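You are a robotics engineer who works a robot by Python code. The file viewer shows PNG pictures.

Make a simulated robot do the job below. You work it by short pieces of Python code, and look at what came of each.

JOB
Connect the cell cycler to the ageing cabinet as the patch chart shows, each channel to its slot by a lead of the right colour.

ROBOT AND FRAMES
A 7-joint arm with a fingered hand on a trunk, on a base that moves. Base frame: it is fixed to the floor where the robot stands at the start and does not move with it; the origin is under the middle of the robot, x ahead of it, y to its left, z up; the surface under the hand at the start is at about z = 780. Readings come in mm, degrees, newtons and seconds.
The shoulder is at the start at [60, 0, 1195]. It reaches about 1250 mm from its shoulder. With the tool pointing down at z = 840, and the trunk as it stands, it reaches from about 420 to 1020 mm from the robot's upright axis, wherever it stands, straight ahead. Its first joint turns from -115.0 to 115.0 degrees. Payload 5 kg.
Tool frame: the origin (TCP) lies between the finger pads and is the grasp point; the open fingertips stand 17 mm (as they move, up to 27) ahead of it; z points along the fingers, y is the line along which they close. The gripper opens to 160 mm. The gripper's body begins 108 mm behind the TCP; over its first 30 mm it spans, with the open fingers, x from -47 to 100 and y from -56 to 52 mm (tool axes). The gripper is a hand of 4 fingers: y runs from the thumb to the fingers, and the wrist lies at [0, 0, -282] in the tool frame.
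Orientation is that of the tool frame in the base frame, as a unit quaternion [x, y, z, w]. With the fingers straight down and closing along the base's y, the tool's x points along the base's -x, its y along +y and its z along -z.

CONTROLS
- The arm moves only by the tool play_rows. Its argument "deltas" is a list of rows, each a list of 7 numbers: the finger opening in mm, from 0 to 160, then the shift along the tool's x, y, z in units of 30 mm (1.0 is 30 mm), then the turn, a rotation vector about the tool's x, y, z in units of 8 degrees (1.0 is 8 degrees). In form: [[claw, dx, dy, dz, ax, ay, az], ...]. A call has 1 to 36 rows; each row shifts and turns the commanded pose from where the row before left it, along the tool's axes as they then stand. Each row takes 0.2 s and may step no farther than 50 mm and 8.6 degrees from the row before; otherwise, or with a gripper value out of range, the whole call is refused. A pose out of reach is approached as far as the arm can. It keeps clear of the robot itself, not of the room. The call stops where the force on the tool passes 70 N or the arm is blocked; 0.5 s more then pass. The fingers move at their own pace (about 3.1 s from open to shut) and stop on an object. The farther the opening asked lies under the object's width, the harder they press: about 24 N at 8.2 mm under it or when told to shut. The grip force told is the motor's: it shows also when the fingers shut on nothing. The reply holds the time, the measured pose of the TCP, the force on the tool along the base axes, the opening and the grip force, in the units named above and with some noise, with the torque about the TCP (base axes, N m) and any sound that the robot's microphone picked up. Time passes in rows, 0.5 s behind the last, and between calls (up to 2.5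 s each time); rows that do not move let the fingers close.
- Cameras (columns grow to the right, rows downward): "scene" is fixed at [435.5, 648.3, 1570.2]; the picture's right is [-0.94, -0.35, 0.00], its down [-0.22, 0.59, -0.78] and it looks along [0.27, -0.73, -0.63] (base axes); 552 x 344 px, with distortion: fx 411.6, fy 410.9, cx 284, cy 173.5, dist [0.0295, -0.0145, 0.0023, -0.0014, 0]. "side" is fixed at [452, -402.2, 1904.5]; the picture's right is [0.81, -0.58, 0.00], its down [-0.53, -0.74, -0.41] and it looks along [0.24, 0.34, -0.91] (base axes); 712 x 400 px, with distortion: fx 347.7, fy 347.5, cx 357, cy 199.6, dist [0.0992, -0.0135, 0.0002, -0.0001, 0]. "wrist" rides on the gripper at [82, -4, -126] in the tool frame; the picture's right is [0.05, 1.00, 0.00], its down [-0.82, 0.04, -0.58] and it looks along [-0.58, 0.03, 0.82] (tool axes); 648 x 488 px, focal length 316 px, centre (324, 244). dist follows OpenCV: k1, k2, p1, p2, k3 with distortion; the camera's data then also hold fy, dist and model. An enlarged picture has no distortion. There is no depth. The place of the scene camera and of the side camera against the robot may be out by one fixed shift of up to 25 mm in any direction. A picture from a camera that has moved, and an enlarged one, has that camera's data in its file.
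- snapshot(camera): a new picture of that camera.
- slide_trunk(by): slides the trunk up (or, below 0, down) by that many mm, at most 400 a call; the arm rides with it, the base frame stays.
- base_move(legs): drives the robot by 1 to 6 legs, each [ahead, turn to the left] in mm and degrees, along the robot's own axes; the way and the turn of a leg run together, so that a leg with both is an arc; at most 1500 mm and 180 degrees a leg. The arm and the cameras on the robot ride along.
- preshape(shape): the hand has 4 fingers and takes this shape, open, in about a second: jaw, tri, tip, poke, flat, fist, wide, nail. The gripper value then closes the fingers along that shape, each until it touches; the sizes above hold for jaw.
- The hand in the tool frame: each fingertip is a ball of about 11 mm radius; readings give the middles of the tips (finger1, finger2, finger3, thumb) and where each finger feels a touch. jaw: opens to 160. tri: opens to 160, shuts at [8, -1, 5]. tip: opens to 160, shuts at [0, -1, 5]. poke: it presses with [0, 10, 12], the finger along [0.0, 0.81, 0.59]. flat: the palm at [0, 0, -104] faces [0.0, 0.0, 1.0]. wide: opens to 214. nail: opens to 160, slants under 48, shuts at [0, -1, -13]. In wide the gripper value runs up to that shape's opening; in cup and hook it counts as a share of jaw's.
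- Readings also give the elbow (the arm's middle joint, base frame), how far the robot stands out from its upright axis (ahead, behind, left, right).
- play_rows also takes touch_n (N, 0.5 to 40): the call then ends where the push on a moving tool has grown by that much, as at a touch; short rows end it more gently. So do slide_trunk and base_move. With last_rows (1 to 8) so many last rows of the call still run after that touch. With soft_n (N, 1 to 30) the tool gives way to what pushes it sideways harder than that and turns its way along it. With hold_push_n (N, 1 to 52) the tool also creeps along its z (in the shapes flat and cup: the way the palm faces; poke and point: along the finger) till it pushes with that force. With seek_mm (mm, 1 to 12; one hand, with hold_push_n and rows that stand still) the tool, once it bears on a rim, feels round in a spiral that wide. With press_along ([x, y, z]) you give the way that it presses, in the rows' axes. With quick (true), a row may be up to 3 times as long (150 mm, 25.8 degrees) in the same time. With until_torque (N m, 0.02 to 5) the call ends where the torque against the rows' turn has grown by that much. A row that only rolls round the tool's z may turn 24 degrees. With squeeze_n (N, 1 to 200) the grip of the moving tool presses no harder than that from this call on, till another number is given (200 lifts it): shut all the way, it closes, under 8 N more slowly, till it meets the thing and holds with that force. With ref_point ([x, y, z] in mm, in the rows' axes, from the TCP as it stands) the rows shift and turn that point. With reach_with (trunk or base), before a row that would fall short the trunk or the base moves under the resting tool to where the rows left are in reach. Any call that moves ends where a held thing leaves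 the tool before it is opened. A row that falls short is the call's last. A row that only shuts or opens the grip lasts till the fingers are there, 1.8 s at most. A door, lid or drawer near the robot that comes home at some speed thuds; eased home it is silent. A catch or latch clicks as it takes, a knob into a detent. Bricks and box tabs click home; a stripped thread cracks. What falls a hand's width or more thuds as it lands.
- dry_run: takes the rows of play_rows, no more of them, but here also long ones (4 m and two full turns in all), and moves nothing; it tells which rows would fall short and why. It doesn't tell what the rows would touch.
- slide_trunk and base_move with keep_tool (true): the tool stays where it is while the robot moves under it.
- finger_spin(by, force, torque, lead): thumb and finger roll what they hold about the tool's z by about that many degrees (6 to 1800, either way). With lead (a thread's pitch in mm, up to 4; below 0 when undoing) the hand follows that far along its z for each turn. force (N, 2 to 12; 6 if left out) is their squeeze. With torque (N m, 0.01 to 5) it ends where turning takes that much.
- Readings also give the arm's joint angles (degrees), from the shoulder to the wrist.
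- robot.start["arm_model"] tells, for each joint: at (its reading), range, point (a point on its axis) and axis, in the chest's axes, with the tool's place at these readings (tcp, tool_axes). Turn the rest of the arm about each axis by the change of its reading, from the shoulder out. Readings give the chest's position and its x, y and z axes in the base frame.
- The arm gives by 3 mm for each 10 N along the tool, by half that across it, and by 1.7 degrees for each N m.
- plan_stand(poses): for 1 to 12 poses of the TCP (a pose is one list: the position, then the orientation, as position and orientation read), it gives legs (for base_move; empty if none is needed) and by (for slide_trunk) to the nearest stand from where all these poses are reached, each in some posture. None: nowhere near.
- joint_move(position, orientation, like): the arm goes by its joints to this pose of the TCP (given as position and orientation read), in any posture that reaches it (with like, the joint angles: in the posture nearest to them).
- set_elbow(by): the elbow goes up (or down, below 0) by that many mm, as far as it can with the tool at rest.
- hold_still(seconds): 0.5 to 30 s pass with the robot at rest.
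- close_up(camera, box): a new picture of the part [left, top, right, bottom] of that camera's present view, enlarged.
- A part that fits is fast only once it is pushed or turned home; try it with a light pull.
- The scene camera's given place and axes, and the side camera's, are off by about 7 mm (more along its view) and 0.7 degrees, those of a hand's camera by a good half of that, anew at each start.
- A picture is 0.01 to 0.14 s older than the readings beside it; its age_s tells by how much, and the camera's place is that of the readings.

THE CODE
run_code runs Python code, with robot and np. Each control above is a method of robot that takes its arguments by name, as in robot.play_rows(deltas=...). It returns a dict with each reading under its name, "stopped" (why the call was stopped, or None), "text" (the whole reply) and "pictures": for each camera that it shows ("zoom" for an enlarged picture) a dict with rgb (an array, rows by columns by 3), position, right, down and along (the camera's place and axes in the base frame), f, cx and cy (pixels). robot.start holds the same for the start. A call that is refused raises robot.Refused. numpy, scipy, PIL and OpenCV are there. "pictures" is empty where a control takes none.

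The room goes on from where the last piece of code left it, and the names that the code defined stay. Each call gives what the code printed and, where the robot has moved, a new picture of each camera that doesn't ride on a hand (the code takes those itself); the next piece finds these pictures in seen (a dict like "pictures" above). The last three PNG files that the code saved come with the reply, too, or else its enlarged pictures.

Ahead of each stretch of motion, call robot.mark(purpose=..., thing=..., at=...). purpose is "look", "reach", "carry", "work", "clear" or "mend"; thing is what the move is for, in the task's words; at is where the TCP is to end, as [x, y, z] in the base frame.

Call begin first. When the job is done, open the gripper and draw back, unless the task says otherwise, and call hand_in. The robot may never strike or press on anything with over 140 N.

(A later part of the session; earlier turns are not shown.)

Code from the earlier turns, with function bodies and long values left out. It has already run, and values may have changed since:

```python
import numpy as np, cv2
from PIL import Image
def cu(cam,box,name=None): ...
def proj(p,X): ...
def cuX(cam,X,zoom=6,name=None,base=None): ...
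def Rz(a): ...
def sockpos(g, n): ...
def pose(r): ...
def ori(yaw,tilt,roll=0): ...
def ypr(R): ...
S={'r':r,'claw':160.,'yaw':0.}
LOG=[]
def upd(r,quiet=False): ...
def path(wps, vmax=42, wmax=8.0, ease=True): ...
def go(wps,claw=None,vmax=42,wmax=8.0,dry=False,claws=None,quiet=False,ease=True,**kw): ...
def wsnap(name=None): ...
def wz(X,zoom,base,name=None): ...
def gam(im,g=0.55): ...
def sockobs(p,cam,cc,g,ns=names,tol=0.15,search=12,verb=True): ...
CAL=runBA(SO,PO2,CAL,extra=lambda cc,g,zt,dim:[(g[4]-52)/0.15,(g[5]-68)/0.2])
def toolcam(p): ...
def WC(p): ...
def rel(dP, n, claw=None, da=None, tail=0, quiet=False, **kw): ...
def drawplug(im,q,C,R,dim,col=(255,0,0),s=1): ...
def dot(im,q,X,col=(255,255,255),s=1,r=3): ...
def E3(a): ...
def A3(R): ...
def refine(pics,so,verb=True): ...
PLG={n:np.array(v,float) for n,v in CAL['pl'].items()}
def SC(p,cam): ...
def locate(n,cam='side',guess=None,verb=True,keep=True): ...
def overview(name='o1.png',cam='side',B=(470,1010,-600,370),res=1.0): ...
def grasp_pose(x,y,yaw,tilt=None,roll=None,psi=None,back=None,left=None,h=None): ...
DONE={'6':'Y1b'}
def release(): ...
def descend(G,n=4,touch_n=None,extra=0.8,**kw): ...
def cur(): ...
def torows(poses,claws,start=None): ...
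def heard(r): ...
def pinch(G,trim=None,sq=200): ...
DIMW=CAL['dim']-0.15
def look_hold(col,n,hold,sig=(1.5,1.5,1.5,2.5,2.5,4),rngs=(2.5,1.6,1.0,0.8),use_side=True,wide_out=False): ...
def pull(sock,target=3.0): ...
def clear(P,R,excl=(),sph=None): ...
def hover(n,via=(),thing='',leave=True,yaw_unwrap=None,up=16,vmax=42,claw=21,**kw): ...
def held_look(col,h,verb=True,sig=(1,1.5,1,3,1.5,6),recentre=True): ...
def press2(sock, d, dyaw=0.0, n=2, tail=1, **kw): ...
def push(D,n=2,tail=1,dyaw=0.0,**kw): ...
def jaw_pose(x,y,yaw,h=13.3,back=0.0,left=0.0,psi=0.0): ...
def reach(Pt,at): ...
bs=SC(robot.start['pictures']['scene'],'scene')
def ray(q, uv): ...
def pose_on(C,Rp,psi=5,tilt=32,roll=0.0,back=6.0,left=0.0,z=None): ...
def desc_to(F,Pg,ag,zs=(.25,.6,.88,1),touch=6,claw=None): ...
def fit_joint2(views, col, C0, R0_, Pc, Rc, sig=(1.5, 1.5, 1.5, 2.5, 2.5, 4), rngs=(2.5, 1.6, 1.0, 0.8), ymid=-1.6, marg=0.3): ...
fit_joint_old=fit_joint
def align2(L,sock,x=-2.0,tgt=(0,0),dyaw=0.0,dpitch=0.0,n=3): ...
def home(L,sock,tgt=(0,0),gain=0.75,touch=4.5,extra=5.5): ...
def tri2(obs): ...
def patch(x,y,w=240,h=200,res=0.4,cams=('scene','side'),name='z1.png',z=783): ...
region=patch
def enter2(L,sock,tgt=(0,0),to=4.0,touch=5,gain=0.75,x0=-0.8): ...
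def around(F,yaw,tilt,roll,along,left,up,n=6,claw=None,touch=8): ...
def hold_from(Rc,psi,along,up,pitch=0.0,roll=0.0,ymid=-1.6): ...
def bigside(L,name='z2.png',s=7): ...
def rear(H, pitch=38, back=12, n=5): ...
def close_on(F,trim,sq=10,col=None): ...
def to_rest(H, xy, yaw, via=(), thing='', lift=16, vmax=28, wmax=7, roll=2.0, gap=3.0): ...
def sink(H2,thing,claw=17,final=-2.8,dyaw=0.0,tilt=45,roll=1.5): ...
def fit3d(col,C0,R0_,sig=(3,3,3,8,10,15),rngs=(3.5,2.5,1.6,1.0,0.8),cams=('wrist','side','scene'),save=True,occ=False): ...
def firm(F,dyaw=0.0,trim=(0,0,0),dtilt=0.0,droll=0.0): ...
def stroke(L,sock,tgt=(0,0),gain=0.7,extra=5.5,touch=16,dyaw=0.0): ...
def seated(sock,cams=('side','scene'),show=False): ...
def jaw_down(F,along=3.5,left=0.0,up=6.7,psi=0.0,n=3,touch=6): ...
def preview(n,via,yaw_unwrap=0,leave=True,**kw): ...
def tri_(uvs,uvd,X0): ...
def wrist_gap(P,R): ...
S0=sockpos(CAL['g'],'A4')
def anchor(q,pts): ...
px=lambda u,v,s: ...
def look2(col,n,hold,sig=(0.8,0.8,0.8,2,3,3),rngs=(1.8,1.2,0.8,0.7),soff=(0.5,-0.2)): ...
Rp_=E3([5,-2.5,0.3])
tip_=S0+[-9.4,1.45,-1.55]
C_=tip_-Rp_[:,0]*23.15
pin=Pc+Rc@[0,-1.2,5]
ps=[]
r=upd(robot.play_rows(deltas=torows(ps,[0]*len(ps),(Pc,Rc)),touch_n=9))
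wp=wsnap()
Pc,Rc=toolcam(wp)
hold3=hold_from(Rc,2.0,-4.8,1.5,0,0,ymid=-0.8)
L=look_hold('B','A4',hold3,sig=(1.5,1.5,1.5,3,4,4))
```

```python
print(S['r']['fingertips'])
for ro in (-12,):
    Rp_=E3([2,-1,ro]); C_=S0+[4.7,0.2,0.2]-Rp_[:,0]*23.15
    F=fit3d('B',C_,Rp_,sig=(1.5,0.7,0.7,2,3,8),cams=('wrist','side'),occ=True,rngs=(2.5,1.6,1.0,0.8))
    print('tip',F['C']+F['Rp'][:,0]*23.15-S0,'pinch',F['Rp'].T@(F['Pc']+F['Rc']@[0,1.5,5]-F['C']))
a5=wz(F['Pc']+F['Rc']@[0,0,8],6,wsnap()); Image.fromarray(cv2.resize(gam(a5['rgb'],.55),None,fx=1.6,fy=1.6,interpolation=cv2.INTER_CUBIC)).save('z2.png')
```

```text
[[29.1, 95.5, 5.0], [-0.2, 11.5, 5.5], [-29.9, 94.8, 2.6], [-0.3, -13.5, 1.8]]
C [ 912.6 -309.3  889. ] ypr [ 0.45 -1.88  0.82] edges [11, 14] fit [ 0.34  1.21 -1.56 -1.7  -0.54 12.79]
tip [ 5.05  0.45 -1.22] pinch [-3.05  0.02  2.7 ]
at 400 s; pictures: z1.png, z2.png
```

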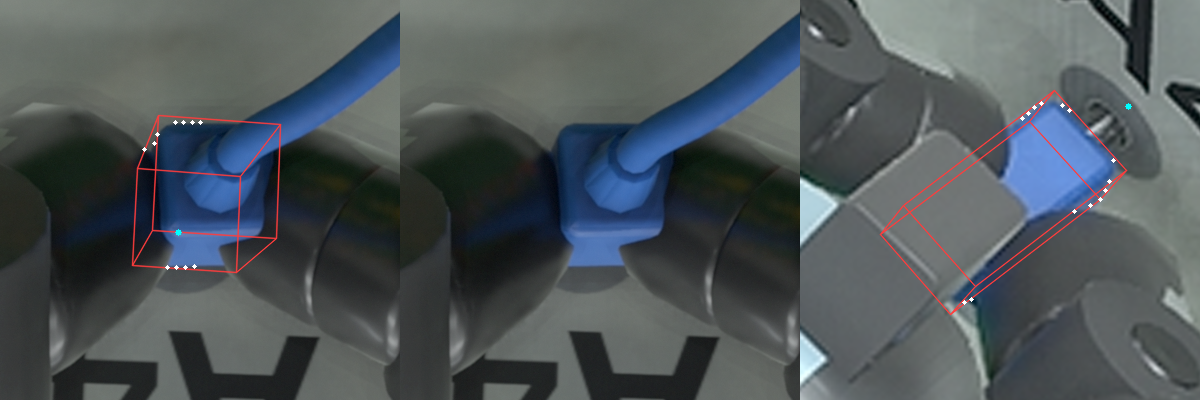

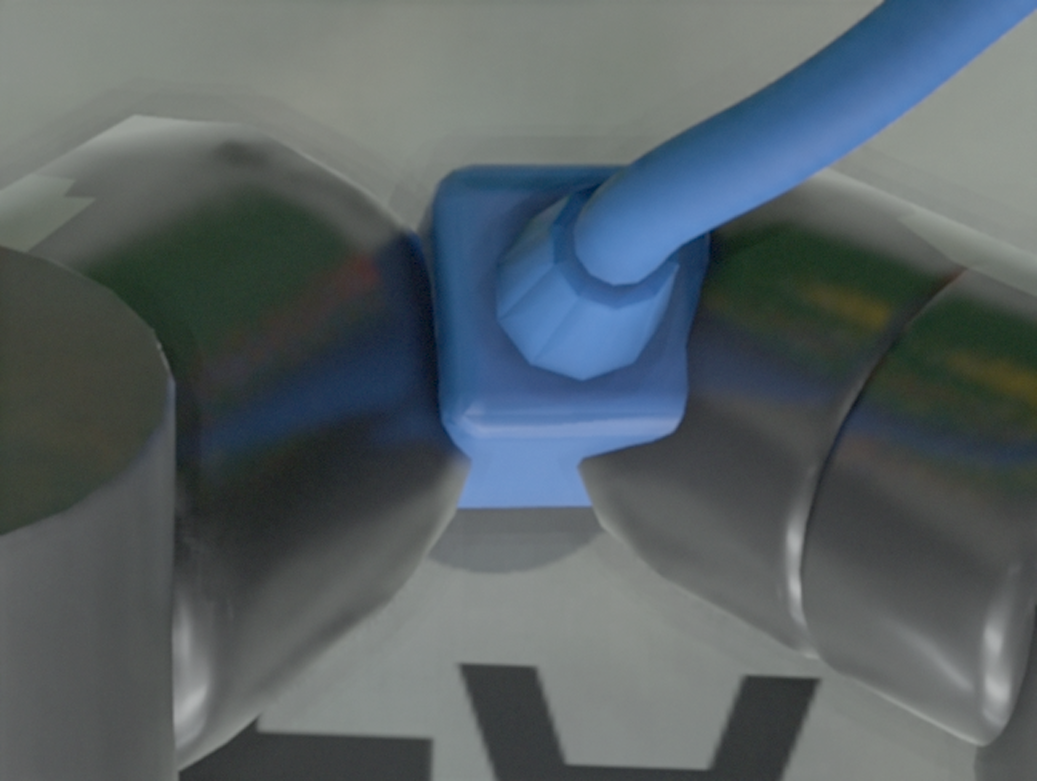

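```python
r=push([8.5,-0.5,0.3],n=7,tail=1,dyaw=2.2,touch_n=15)
if heard(r): print('pull',pull('A4',4.0))
F=fit3d('B',F['C']+[4.5,0,0],F['Rp'],sig=(2,0.7,0.7,2,3,5),cams=('wrist','side'),occ=True,rngs=(2.5,1.6,1.0,0.8))
print('tip',F['C']+F['Rp'][:,0]*23.15-S0,'pinch',F['Rp'].T@(F['Pc']+F['Rc']@[0,1.5,5]-F['C']))
```

```text
t 401.9 P [ 910.7 -311.   896.6] ypr [ 8.03 49.75  0.96] F [-10.7, -1.1, 0.6] M [-0.07, 0.04, 0.03] w 7.3 g 24.6 stop None
['heard: snap'] None [None, [-0.1, 9.3, 4.4], [-38.0, 92.6, 11.5], [-0.5, -2.7, 4.4]]
t 402.9 P [ 910.5 -312.1  895.7] ypr [ 7.88 50.11  0.88] F [4.2, -3.2, -0.4] M [-0.03, 0.0, -0.11] w 7.2 g 24.0 stop None
[] [3.95, -2.39, 0.04] [None, [-1.1, 8.8, 5.0], None, [0.2, -4.0, 5.0]]
pull 3.95
C [ 917.26 -309.52  889.04] ypr [ 1.51 -1.26 -1.43] edges [10, 14] fit [ 0.16 -0.23  0.04  1.05  0.64 -2.22]
tip [ 9.7   0.65 -1.43] pinch [-3.11 -0.47  2.84]
at 403 s; pictures: scene, side, z1.png
```

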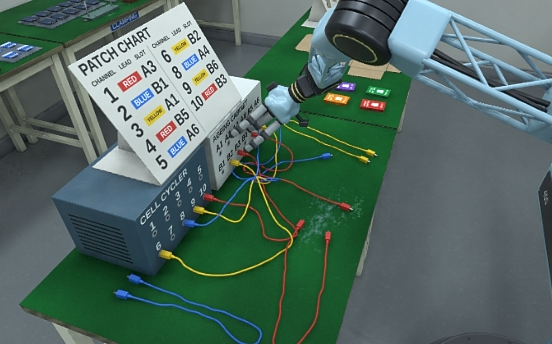

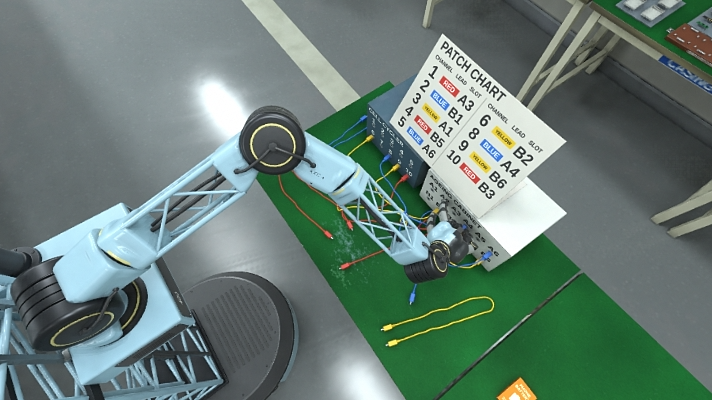

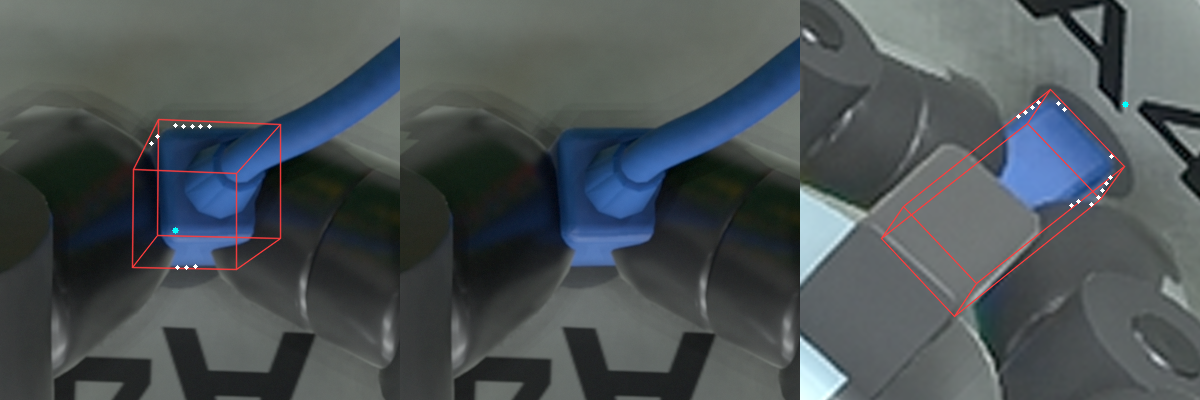

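```python
release(); DONE['A4']='Bl2a'; PLG.pop('Bl2a')
for n in ['R3a','R1a','R1b']: locate(n)
for n in ['R3a','R1a','R1b','Bl3b','Bl1a','Bl1b']: locate(n,cam='scene')
im=overview('o2.png','scene')
p1=cu('scene',[170,125,310,212]); Image.fromarray(p1['rgb']).resize((1380,860),Image.BICUBIC).save('z1.png')
p2=cu('side',[350,160,470,228]); Image.fromarray(p2['rgb']).resize((1424,800),Image.BICUBIC).save('z2.png')
```

```text
t 404.8 P [ 909.3 -312.2  897.7] ypr [ 8.08 50.02  1.04] F [-2.9, 1.1, -0.4] M [-0.04, 0.01, -0.02] w 21.4 g 0.1 stop None
R3a side [ 565.17 -172.01  169.6 ] moved [ 0.77 -0.74 -5.05] n 54 res 0.07
R1a side [659.44 -64.58 -97.81] moved [-1.37 -3.05 -0.24] n 52 res 0.11
R1b side [579.81 -49.39 -78.73] moved [-0.05 -0.09 -0.28] n 54 res 0.17
R3a scene [ 565.07 -171.84  169.18] moved [-0.11  0.17 -0.42] n 58 res 0.08
R1a scene [659.39 -65.19 -97.27] moved [-0.06 -0.61  0.55] n 53 res 0.19
R1b scene [579.81 -49.19 -78.44] moved [-0.    0.19  0.29] n 51 res 0.09
Bl3b scene [ 679.53 -376.41 -143.87] moved [-0.23 -0.41 -1.04] n 57 res 0.09
Bl1a scene [963.63 272.39   4.96] moved [-0.36 -0.31  7.16] n 59 res 0.07
Bl1b scene [962.72 228.71  -1.83] moved [-0.02  0.02  0.51] n 58 res 0.11
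at 405 s; pictures: scene, side, o2.png, z1.png, z2.png
```

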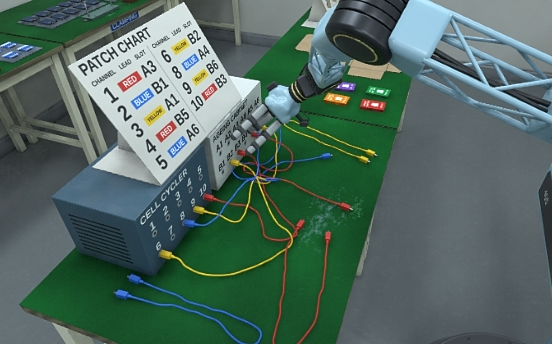

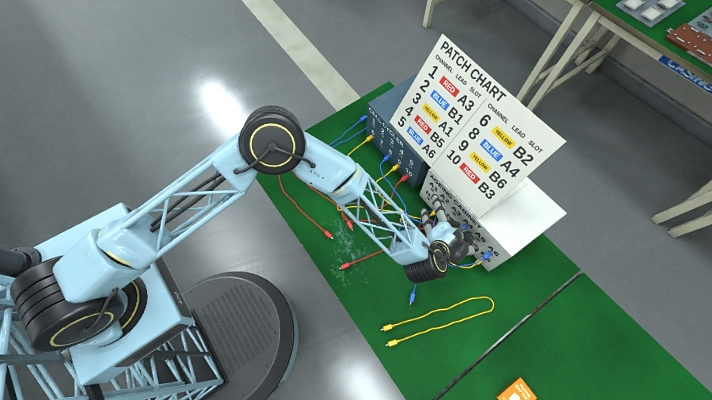

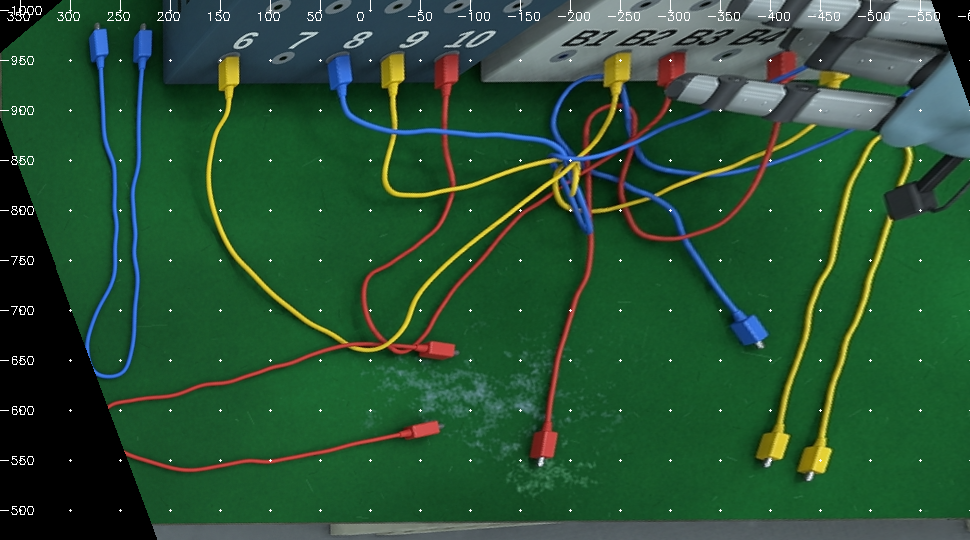

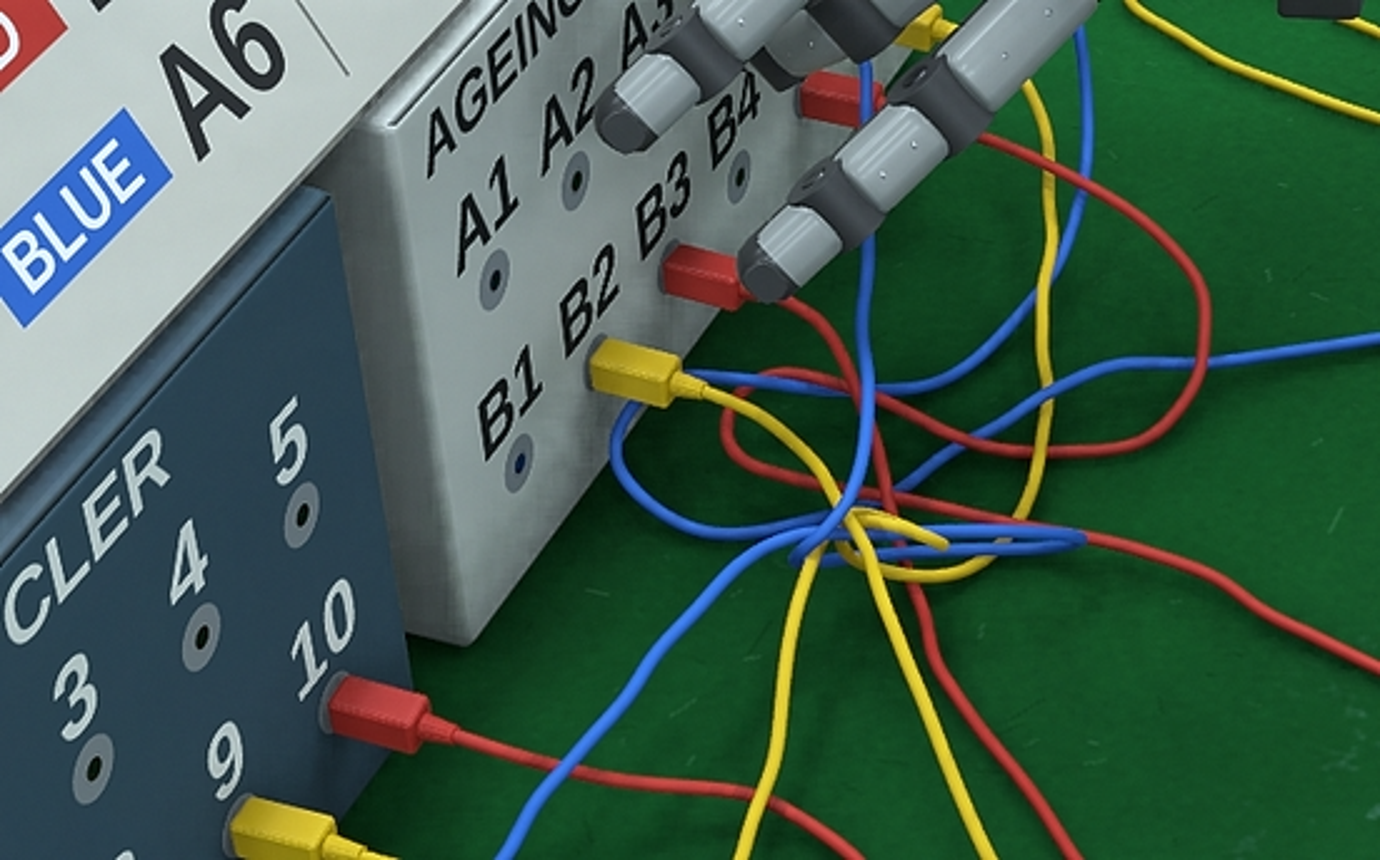

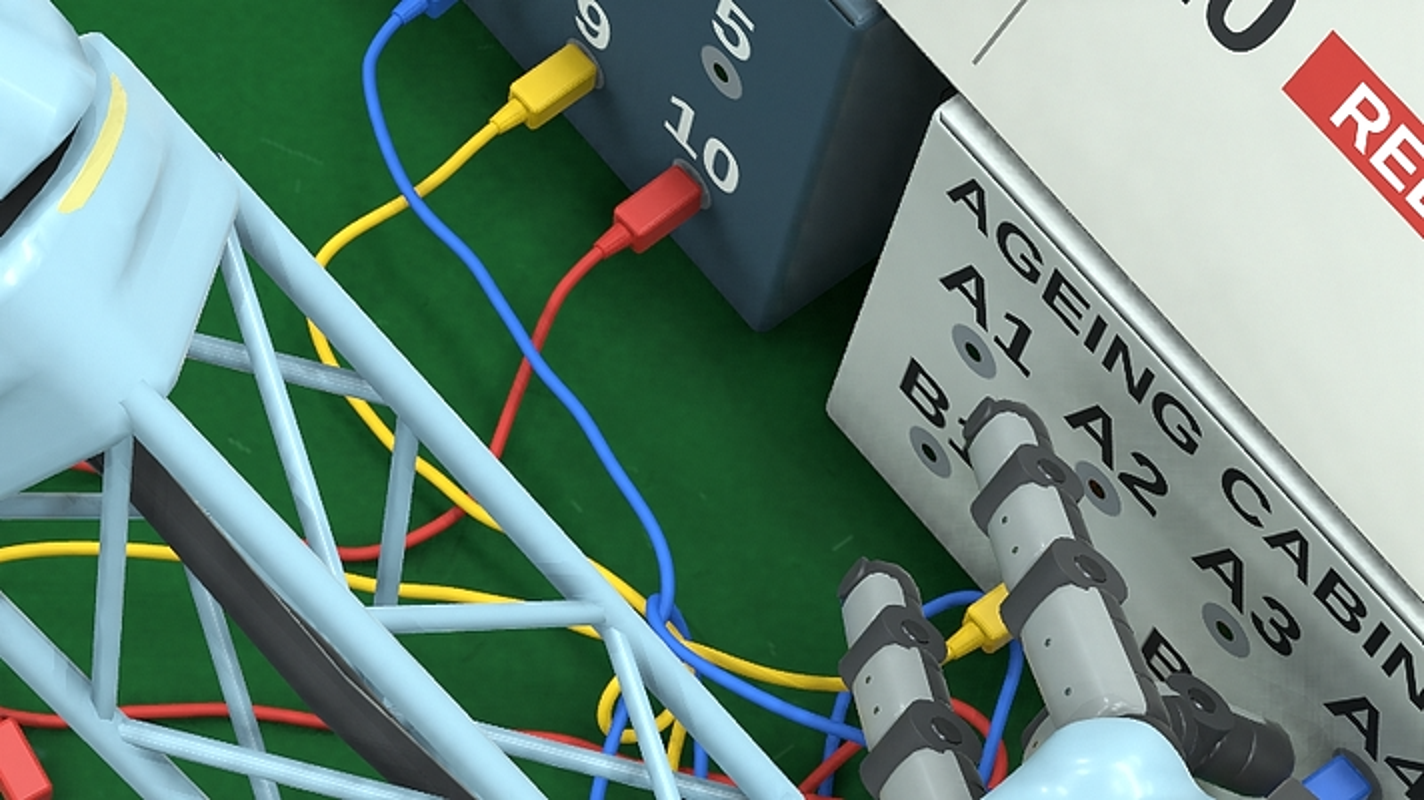

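```python
region(640,260,w=160,h=200,res=0.25,name='z1.png'); region(900,240,w=180,h=200,res=0.3,name='z2.png')
PLG['Bl1a']=np.array([963.8,272.5,-1.0])
for x in (910,895,880,865):
    Pg,ag=grasp_pose(x,240,-8,psi=4,tilt=40); print(x,clear(Pg,ori(*ag),['Bl1b','Bl1a']))
print([(l['grip_width'],l['fingertips'][1],l['fingertips'][3]) for l in LOG if l['grip_width']>30 and l['shape']=='tip'])
```

```text
910 [(18.9, '6', 2), (19.0, 'cycler', 0), (20.2, '6', 1)]
895 [(25.8, '6', 1), (29.1, '6', 1), (32.3, 'cycler', 0)]
880 [(35.1, '6', 1), (40.5, '6', 1), (46.4, 'cycler', 0)]
865 [(46.7, '6', 1), (53.4, '6', 1), (60.9, 'cycler', 0)]
[(158.8, [0.1, 88.3, 6.0], [-0.2, -87.4, 5.5]), (160.0, [-0.1, 88.9, 7.2], [0.1, -89.4, 5.8]), (159.9, [0.3, 90.9, 6.7], [0.3, -93.1, 3.3]), (160.0, [0.3, 90.9, 6.7], [0.6, -92.6, 4.1]), (159.6, [-0.6, 89.1, 6.8], [0.5, -88.6, 6.3])]
at 405 s; pictures: z1.png, z2.png
```

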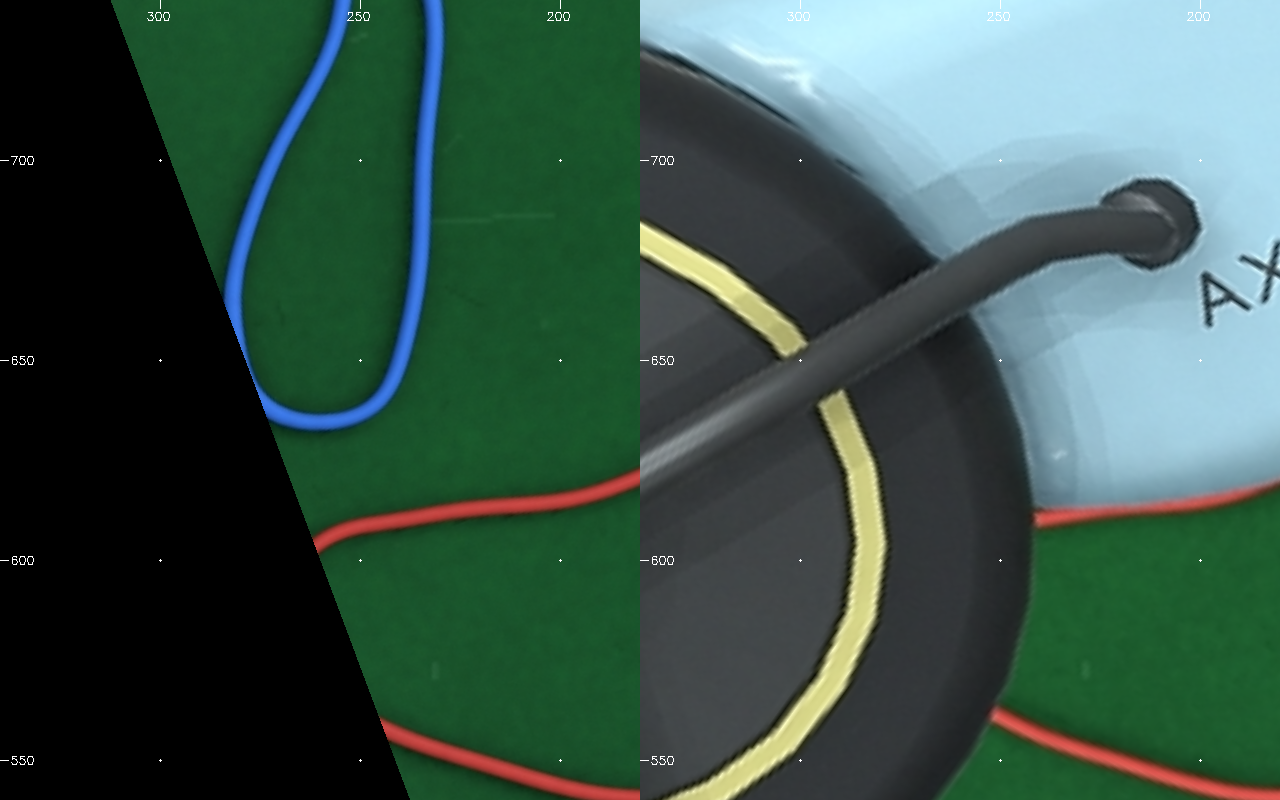

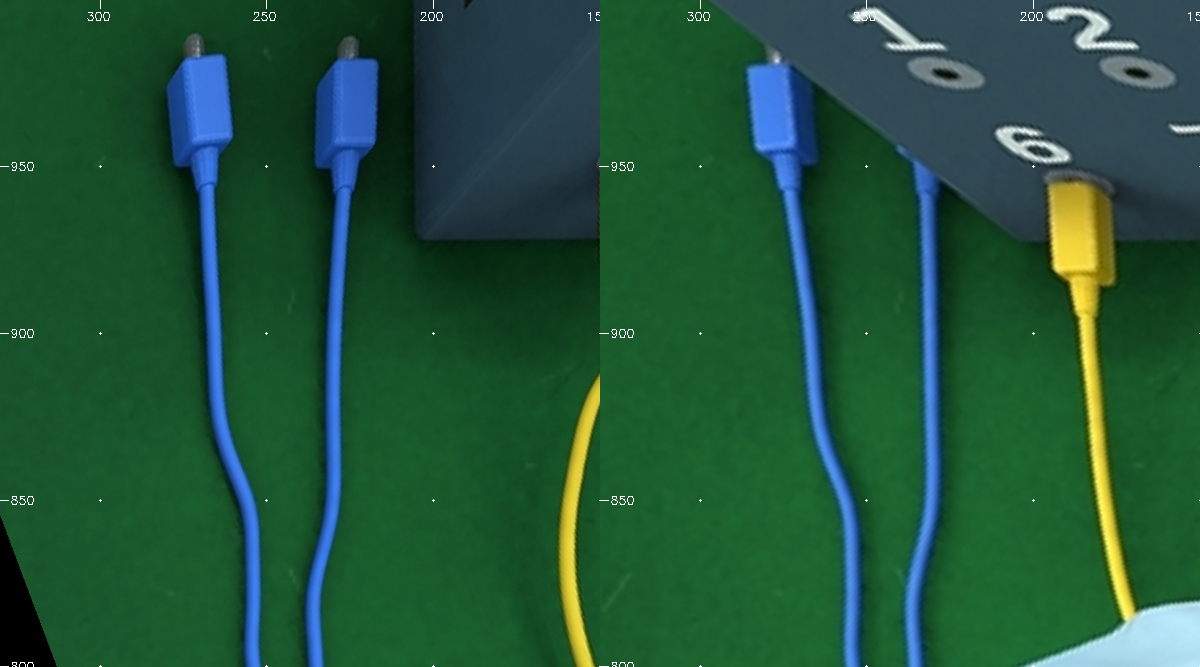

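```python
ah=np.array([67.,6.,-8.]); Rh=ori(*ah); f2=np.array([0,70,13.])
Ph=np.array([660,258,781+11+16])-Rh@f2; print(Ph)
P,R,a=cur()
w=[[*(P+[-32,0,28]),*a],[820,-240,950,14,42,0],[755,10,935,40,24,-3],[*(Ph+[0,-14,38]),64,8,-7.5],[*Ph,*ah]]
print(go(w,dry=True)); print(min(clear(p_,R_)[0] for p_,R_ in path(w)[2:]))
robot.mark(purpose='reach',thing='blue lead beside the cycler (hook its loop)',at=[float(x) for x in Ph-[0,0,16]])
r=go(w,claws=lambda i,n,p:21 if i<3 else 120); print(r['fingertips'])
Pc,Rc=pose(r); print('finger2',Pc+Rc@r['fingertips'][1],'thumb',Pc+Rc@r['fingertips'][3])
wp=wsnap(); Image.fromarray(wp['rgb']).save('z1.png')
Image.fromarray(np.hstack([seated('A4'),seated('8'),seated('6'),seated('9'),seated('B2')])).save('z2.png')
```

```text
[721.62 230.37 830.55]
('every row is in reach\nfingertips at the last pose, as now bent (base frame): [[593.0, 249.0, 822.0], [701.0, 238.0, 820.0], [616.0, 304.0, 827.0], [741.0, 221.0, 828.0]]', 18)
(49.0, 'A4', 0)
t 408.9 P [720.8 229.4 829.4] ypr [67.15  5.94 -8.08] F [-0.6, -0.4, 0.2] M [-0.03, 0.01, 0.06] w 118.8 g 0.0 stop None
[[29.9, 123.0, -13.3], [0.2, 70.2, 6.9], [-29.7, 124.7, -15.8], [-0.6, -72.7, 4.9]]
finger2 [657.84 256.49 812.72] thumb [788.18 202.21 834.85]
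A4 face-socket [-0.95  0.22 -0.02] ypr [-1.53 -1.51 -0.4 ] edges [52, 57]
8 face-socket [-1.16 -0.62  0.02] ypr [ 7.19 -0.31  0.76] edges [56, 58]
6 face-socket [-1.27 -0.01 -0.32] ypr [ 2.01 -1.63  6.13] edges [56, 59]
9 face-socket [-0.14 -0.02  0.18] ypr [ 2.14 -0.38  3.74] edges [55, 56]
B2 face-socket [-0.35  0.07 -0.17] ypr [-0.69 -1.26  2.36] edges [53, 56]
at 409 s; pictures: scene, side, z1.png, z2.png
```

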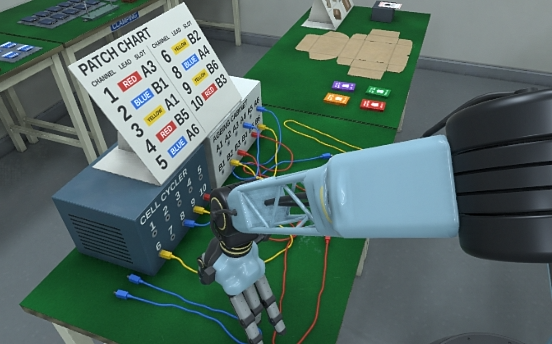

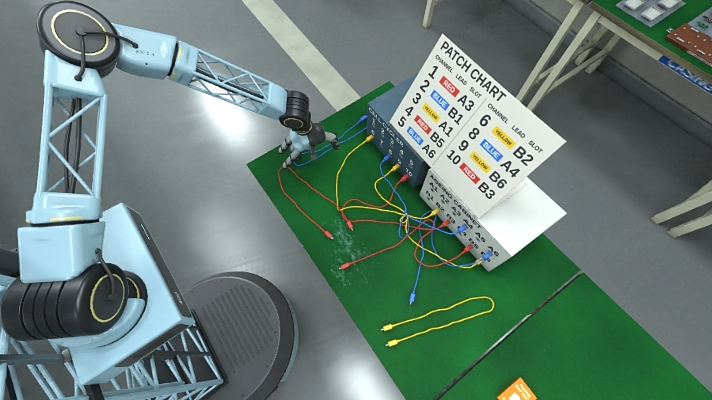

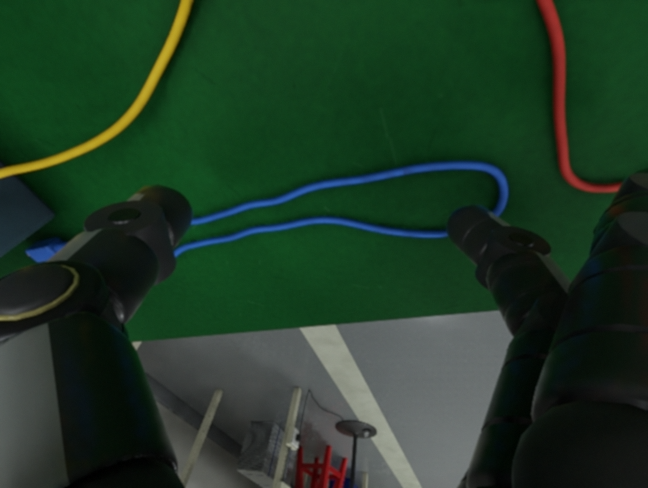

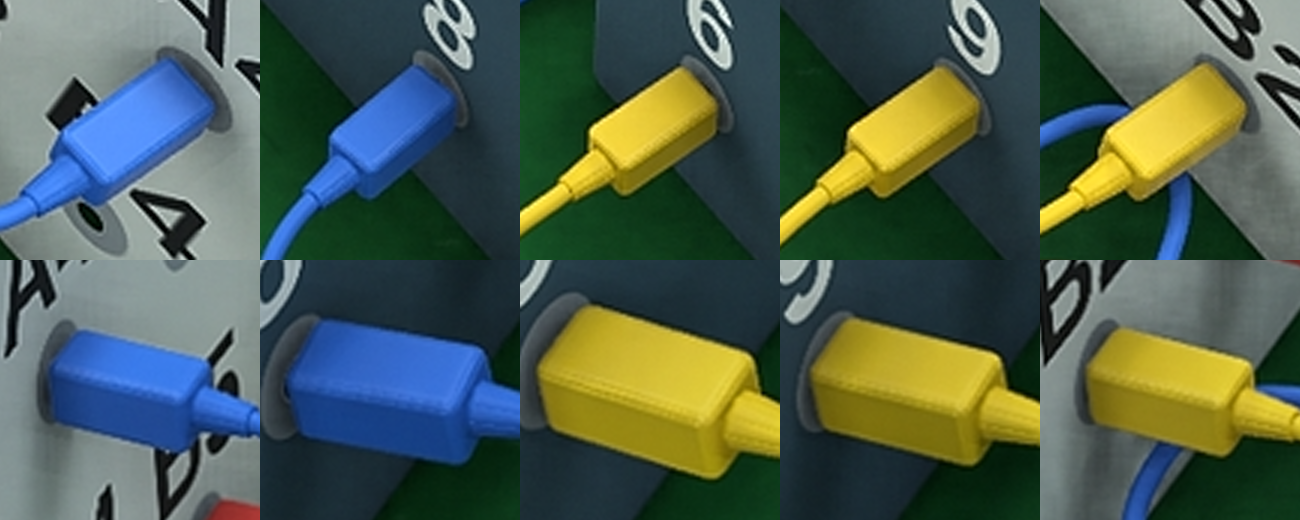

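```python
r=rel([1.5,1.0,-23],5,touch_n=2.5); Pc,Rc=pose(r); print(r.get('touch'),'finger2',Pc+Rc@r['fingertips'][1])
if r['stopped'] and abs((Pc+Rc@r['fingertips'][1])[2]-793)<3:
    d=np.array([np.cos(np.radians(156)),np.sin(np.radians(156)),0])
    robot.mark(purpose='work',thing='blue lead beside the cycler (draw it out by its loop)',at=[float(x) for x in Pc+d*82])
    r=rel(d*50,6,hold_push_n=2.5); Pc,Rc=pose(r); print(r.get('touch'),'finger2',Pc+Rc@r['fingertips'][1])
wp=wsnap(); Image.fromarray(wp['rgb']).save('z1.png'); region(900,240,w=180,h=200,res=0.3,name='z2.png')
```

```text
t 410.7 P [720.1 230.1 808. ] ypr [67.16  5.91 -7.92] F [0.7, -0.4, 0.0] M [0.06, 0.04, -0.01] w 119.0 g 0.0 stop stopped in row 5: the force on the tool changed by as much as was asked; the commanded pose now lies on the row's line, as far along as the tool got
[None, [6.0, 75.2, 18.0], None, None] finger2 [657.09 257.19 791.51]
t 412.3 P [674.7 249.9 807.3] ypr [67.01  5.95 -7.66] F [3.1, -0.9, 5.9] M [0.09, 0.32, 0.01] w 118.4 g 0.0 stop None
[None, [6.0, 74.4, 18.8], None, None] finger2 [613.52 277.26 791.63]
at 412 s; pictures: scene, side, z1.png, z2.png
```

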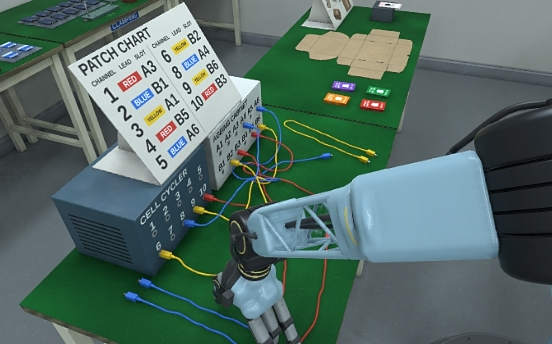

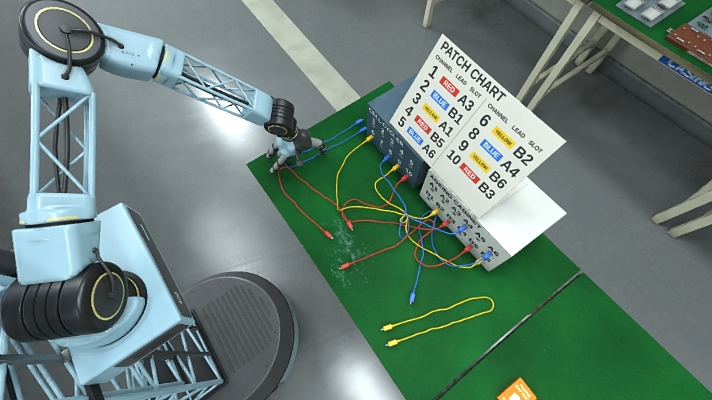

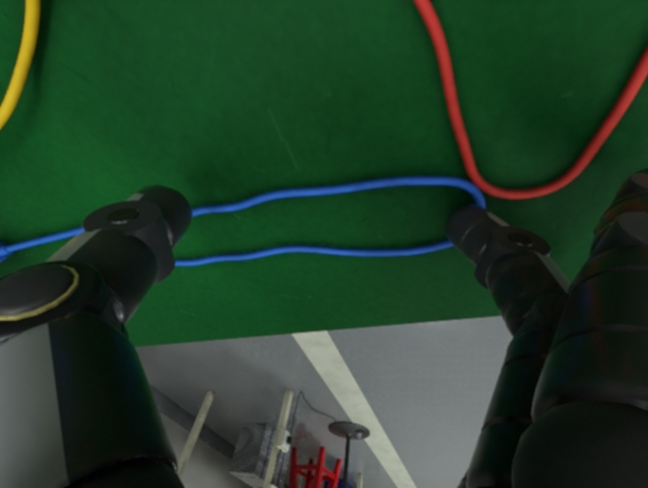

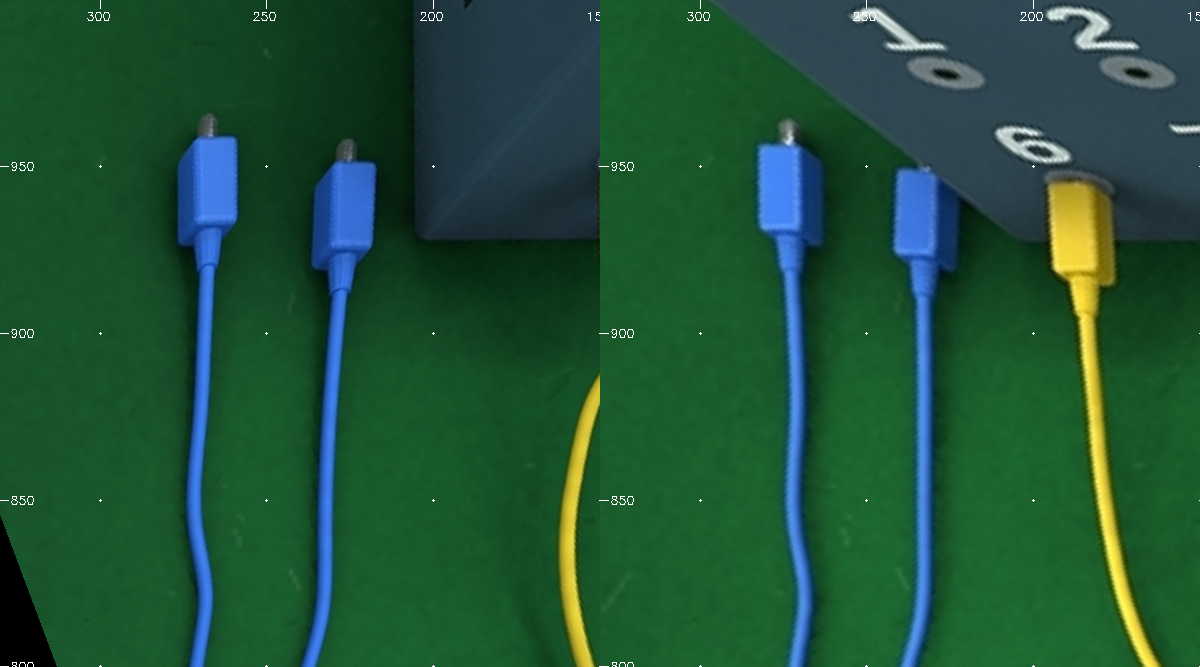

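```python
d=np.array([np.cos(np.radians(152)),np.sin(np.radians(152)),0])
r=rel(d*42,5,hold_push_n=2.0); Pc,Rc=pose(r); print(r.get('touch'),'finger2',Pc+Rc@r['fingertips'][1])
locate('Bl1b',cam='scene',guess=[893,236,-9]); locate('Bl1a',cam='scene',guess=[902,274,-5])
wp=wsnap(); Image.fromarray(wp['rgb']).save('z1.png'); region(860,240,w=180,h=200,res=0.3,name='z2.png')
```

```text
t 413.8 P [637.5 269.9 807.8] ypr [67.17  6.01 -7.57] F [3.1, -2.5, 5.4] M [0.11, 0.3, 0.03] w 119.5 g 0.0 stop None
[None, [5.9, 73.5, 18.0], None, None] finger2 [575.44 296.87 793.21]
Bl1b scene [891.75 231.35  -6.98] moved [-70.97   2.64  -5.16] n 58 res 0.1
Bl1a scene [901.23 271.18  -5.07] moved [-62.57  -1.32  -4.07] n 56 res 0.1
at 414 s; pictures: scene, side, z1.png, z2.png
```

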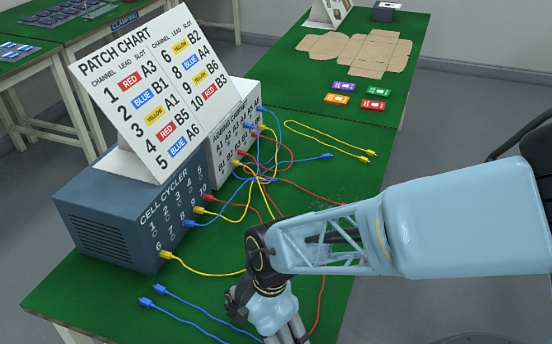

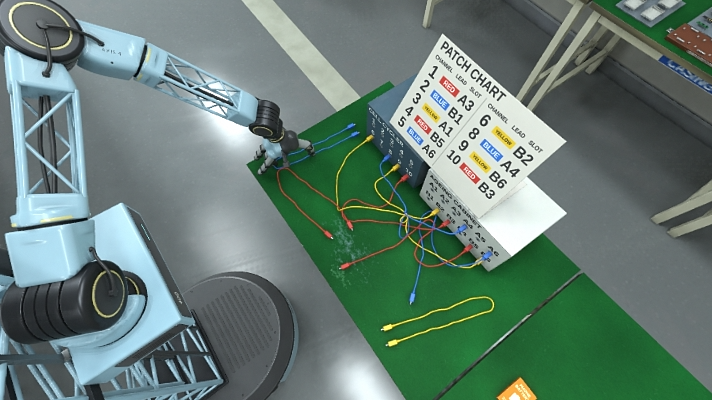

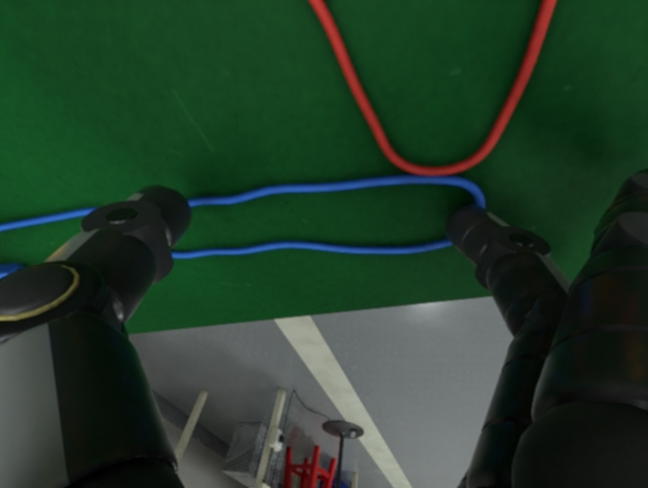

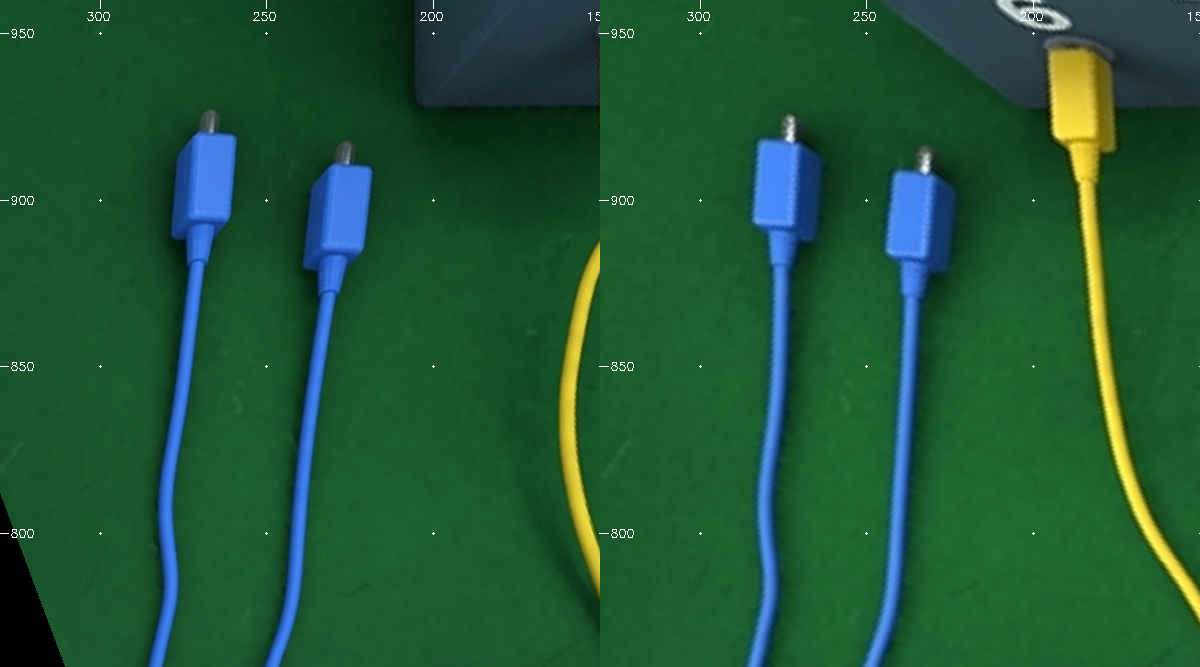

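```python
P,R,a=cur(); kw=dict(psi=4,tilt=39,left=1.2,back=7.2)
Pg,ag=grasp_pose(*PLG['Bl1b'],**kw); print(clear(Pg,ori(*ag),['Bl1b']))
via=[[*(P+[7,-3,22]),*a],[735,262,862,38,20,-4]]
print(preview('Bl1b',via,leave=False,**kw))
G=hover('Bl1b',via,'blue lead, plug for slot B1',leave=False,claw=19.5,vmax=30,**kw)
```

```text
[(-0.9, 'Bl1a', 3), (19.3, '6', 1), (24.7, '6', 1)]
((43.5, 'Bl1a', 3), 13)
rows 14 least clearance (8.9, 'Bl1a', 3) at grasp [(-0.9, 'Bl1a', 3), (19.3, '6', 1), (24.7, '6', 1)]
t 417.1 P [880.5 233.8 813.6] ypr [-2.66 38.81 -0.64] F [1.0, 0.9, -0.1] M [0.0, -0.01, 0.0] w 19.2 g 0.0 stop None
pinch vs plug centre (along, left, up) [-4.29  0.19 23.3 ] ball height 29.7 psi 4.0 tilt, roll [38.75 -0.68] n 43 C [888.07 232.25 785.  ]
at 417 s; pictures: scene, side, z1.png
```

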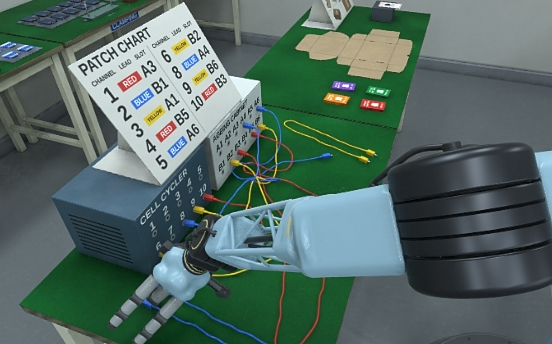

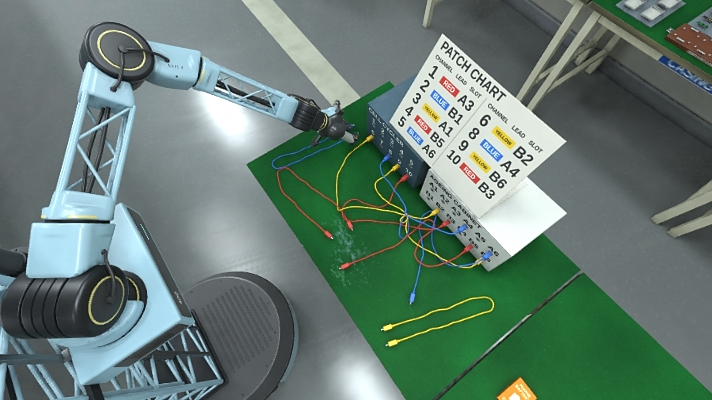

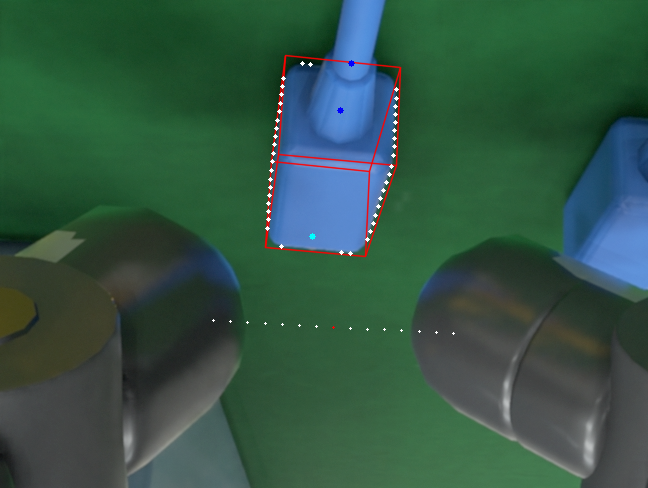

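```python
G=descend(G,n=4,extra=1.1,left=0.8,back=7.5)
```

```text
t 418.4 P [876.8 236.4 799.7] ypr [-2.59 38.81 -0.79] F [-0.5, -0.7, -0.1] M [-0.02, -0.02, -0.01] w 19.2 g 0.0 stop None
shift [ -3.03   0.97 -16.05] touch [None, [-1.1, 32.8, 8.1], None, None]
pinch vs plug centre (along, left, up) [-7.51  2.48  8.55] ball height 14.9 psi 3.9 tilt, roll [38.84 -0.8 ] n 41 C [887.34 232.18 785.9 ]
at 418 s; pictures: scene, side, z1.png
```

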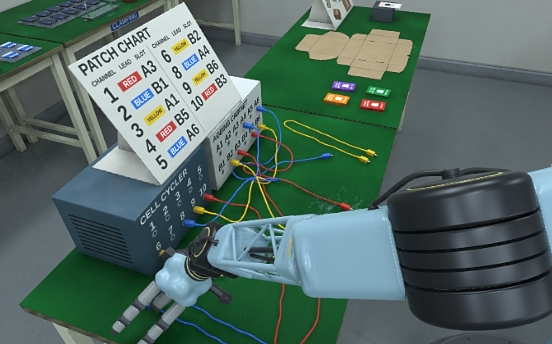

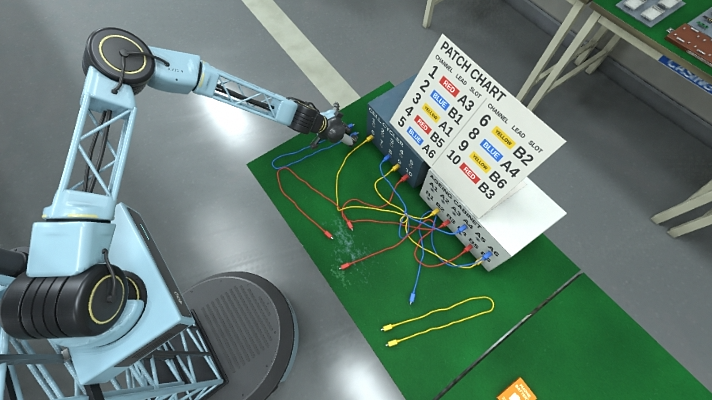

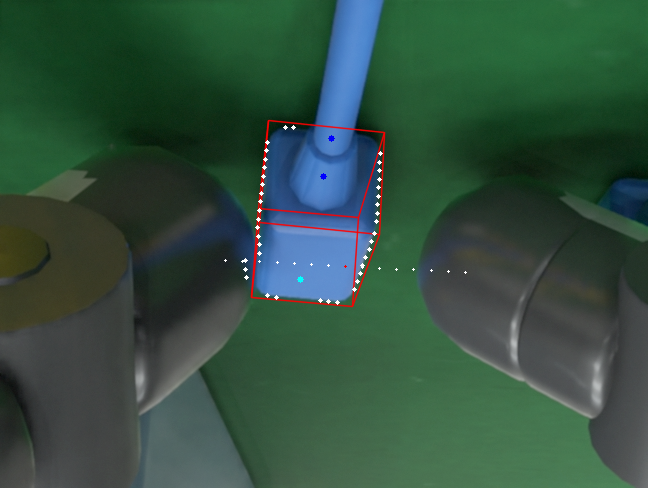

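```python
H=pinch(G,(0.3,-0.5,-1.6),sq=10)
Image.open('z1.png').save('z2.png')
pb,_=locate('Bl1a',cam='side',guess=[901,272,-5],keep=False); pa,_=locate('Bl1a',cam='scene',guess=[901,272,-5],keep=False)
Fp=fit3d('B',[897.0,272.5,785.9],Rz(-5),sig=(2,2,0.7,5,0.5,0.5),cams=('wrist',))
```

```text
t 419.6 P [877.3 235.8 800.1] ypr [-2.59 38.81 -0.79] F [-1.4, 1.4, 3.4] M [0.26, 0.05, 0.09] w 9.1 g 10.5 stop None
[[29.8, 122.8, -13.6], [0.2, 12.2, 6.3], [-29.7, 121.1, -11.3], [0.6, -19.0, 3.9]] [[35.7, 123.1, -6.4], [0.9, 3.9, 6.1], None, [3.2, -11.2, 8.6]]
held: pinch vs plug [-6.83  2.67  7.51] plug ypr [-5.61  0.05  7.5 ] psi 3.0 edge offsets thumb/finger 2.09 0.21 n 25
Bl1a side [896.8  273.31  -4.55] moved [-4.43  2.13  0.52] n 39 res 0.11
Bl1a scene [896.99 273.4   -5.23] moved [-4.23  2.22 -0.16] n 14 res 0.06
C [897.83 273.33 785.86] ypr [-3.71 -0.02  0.07] edges [13] fit [ 0.76  0.9  -0.04  1.29 -0.02  0.07]
at 420 s; pictures: scene, side, z2.png, z1.png
```

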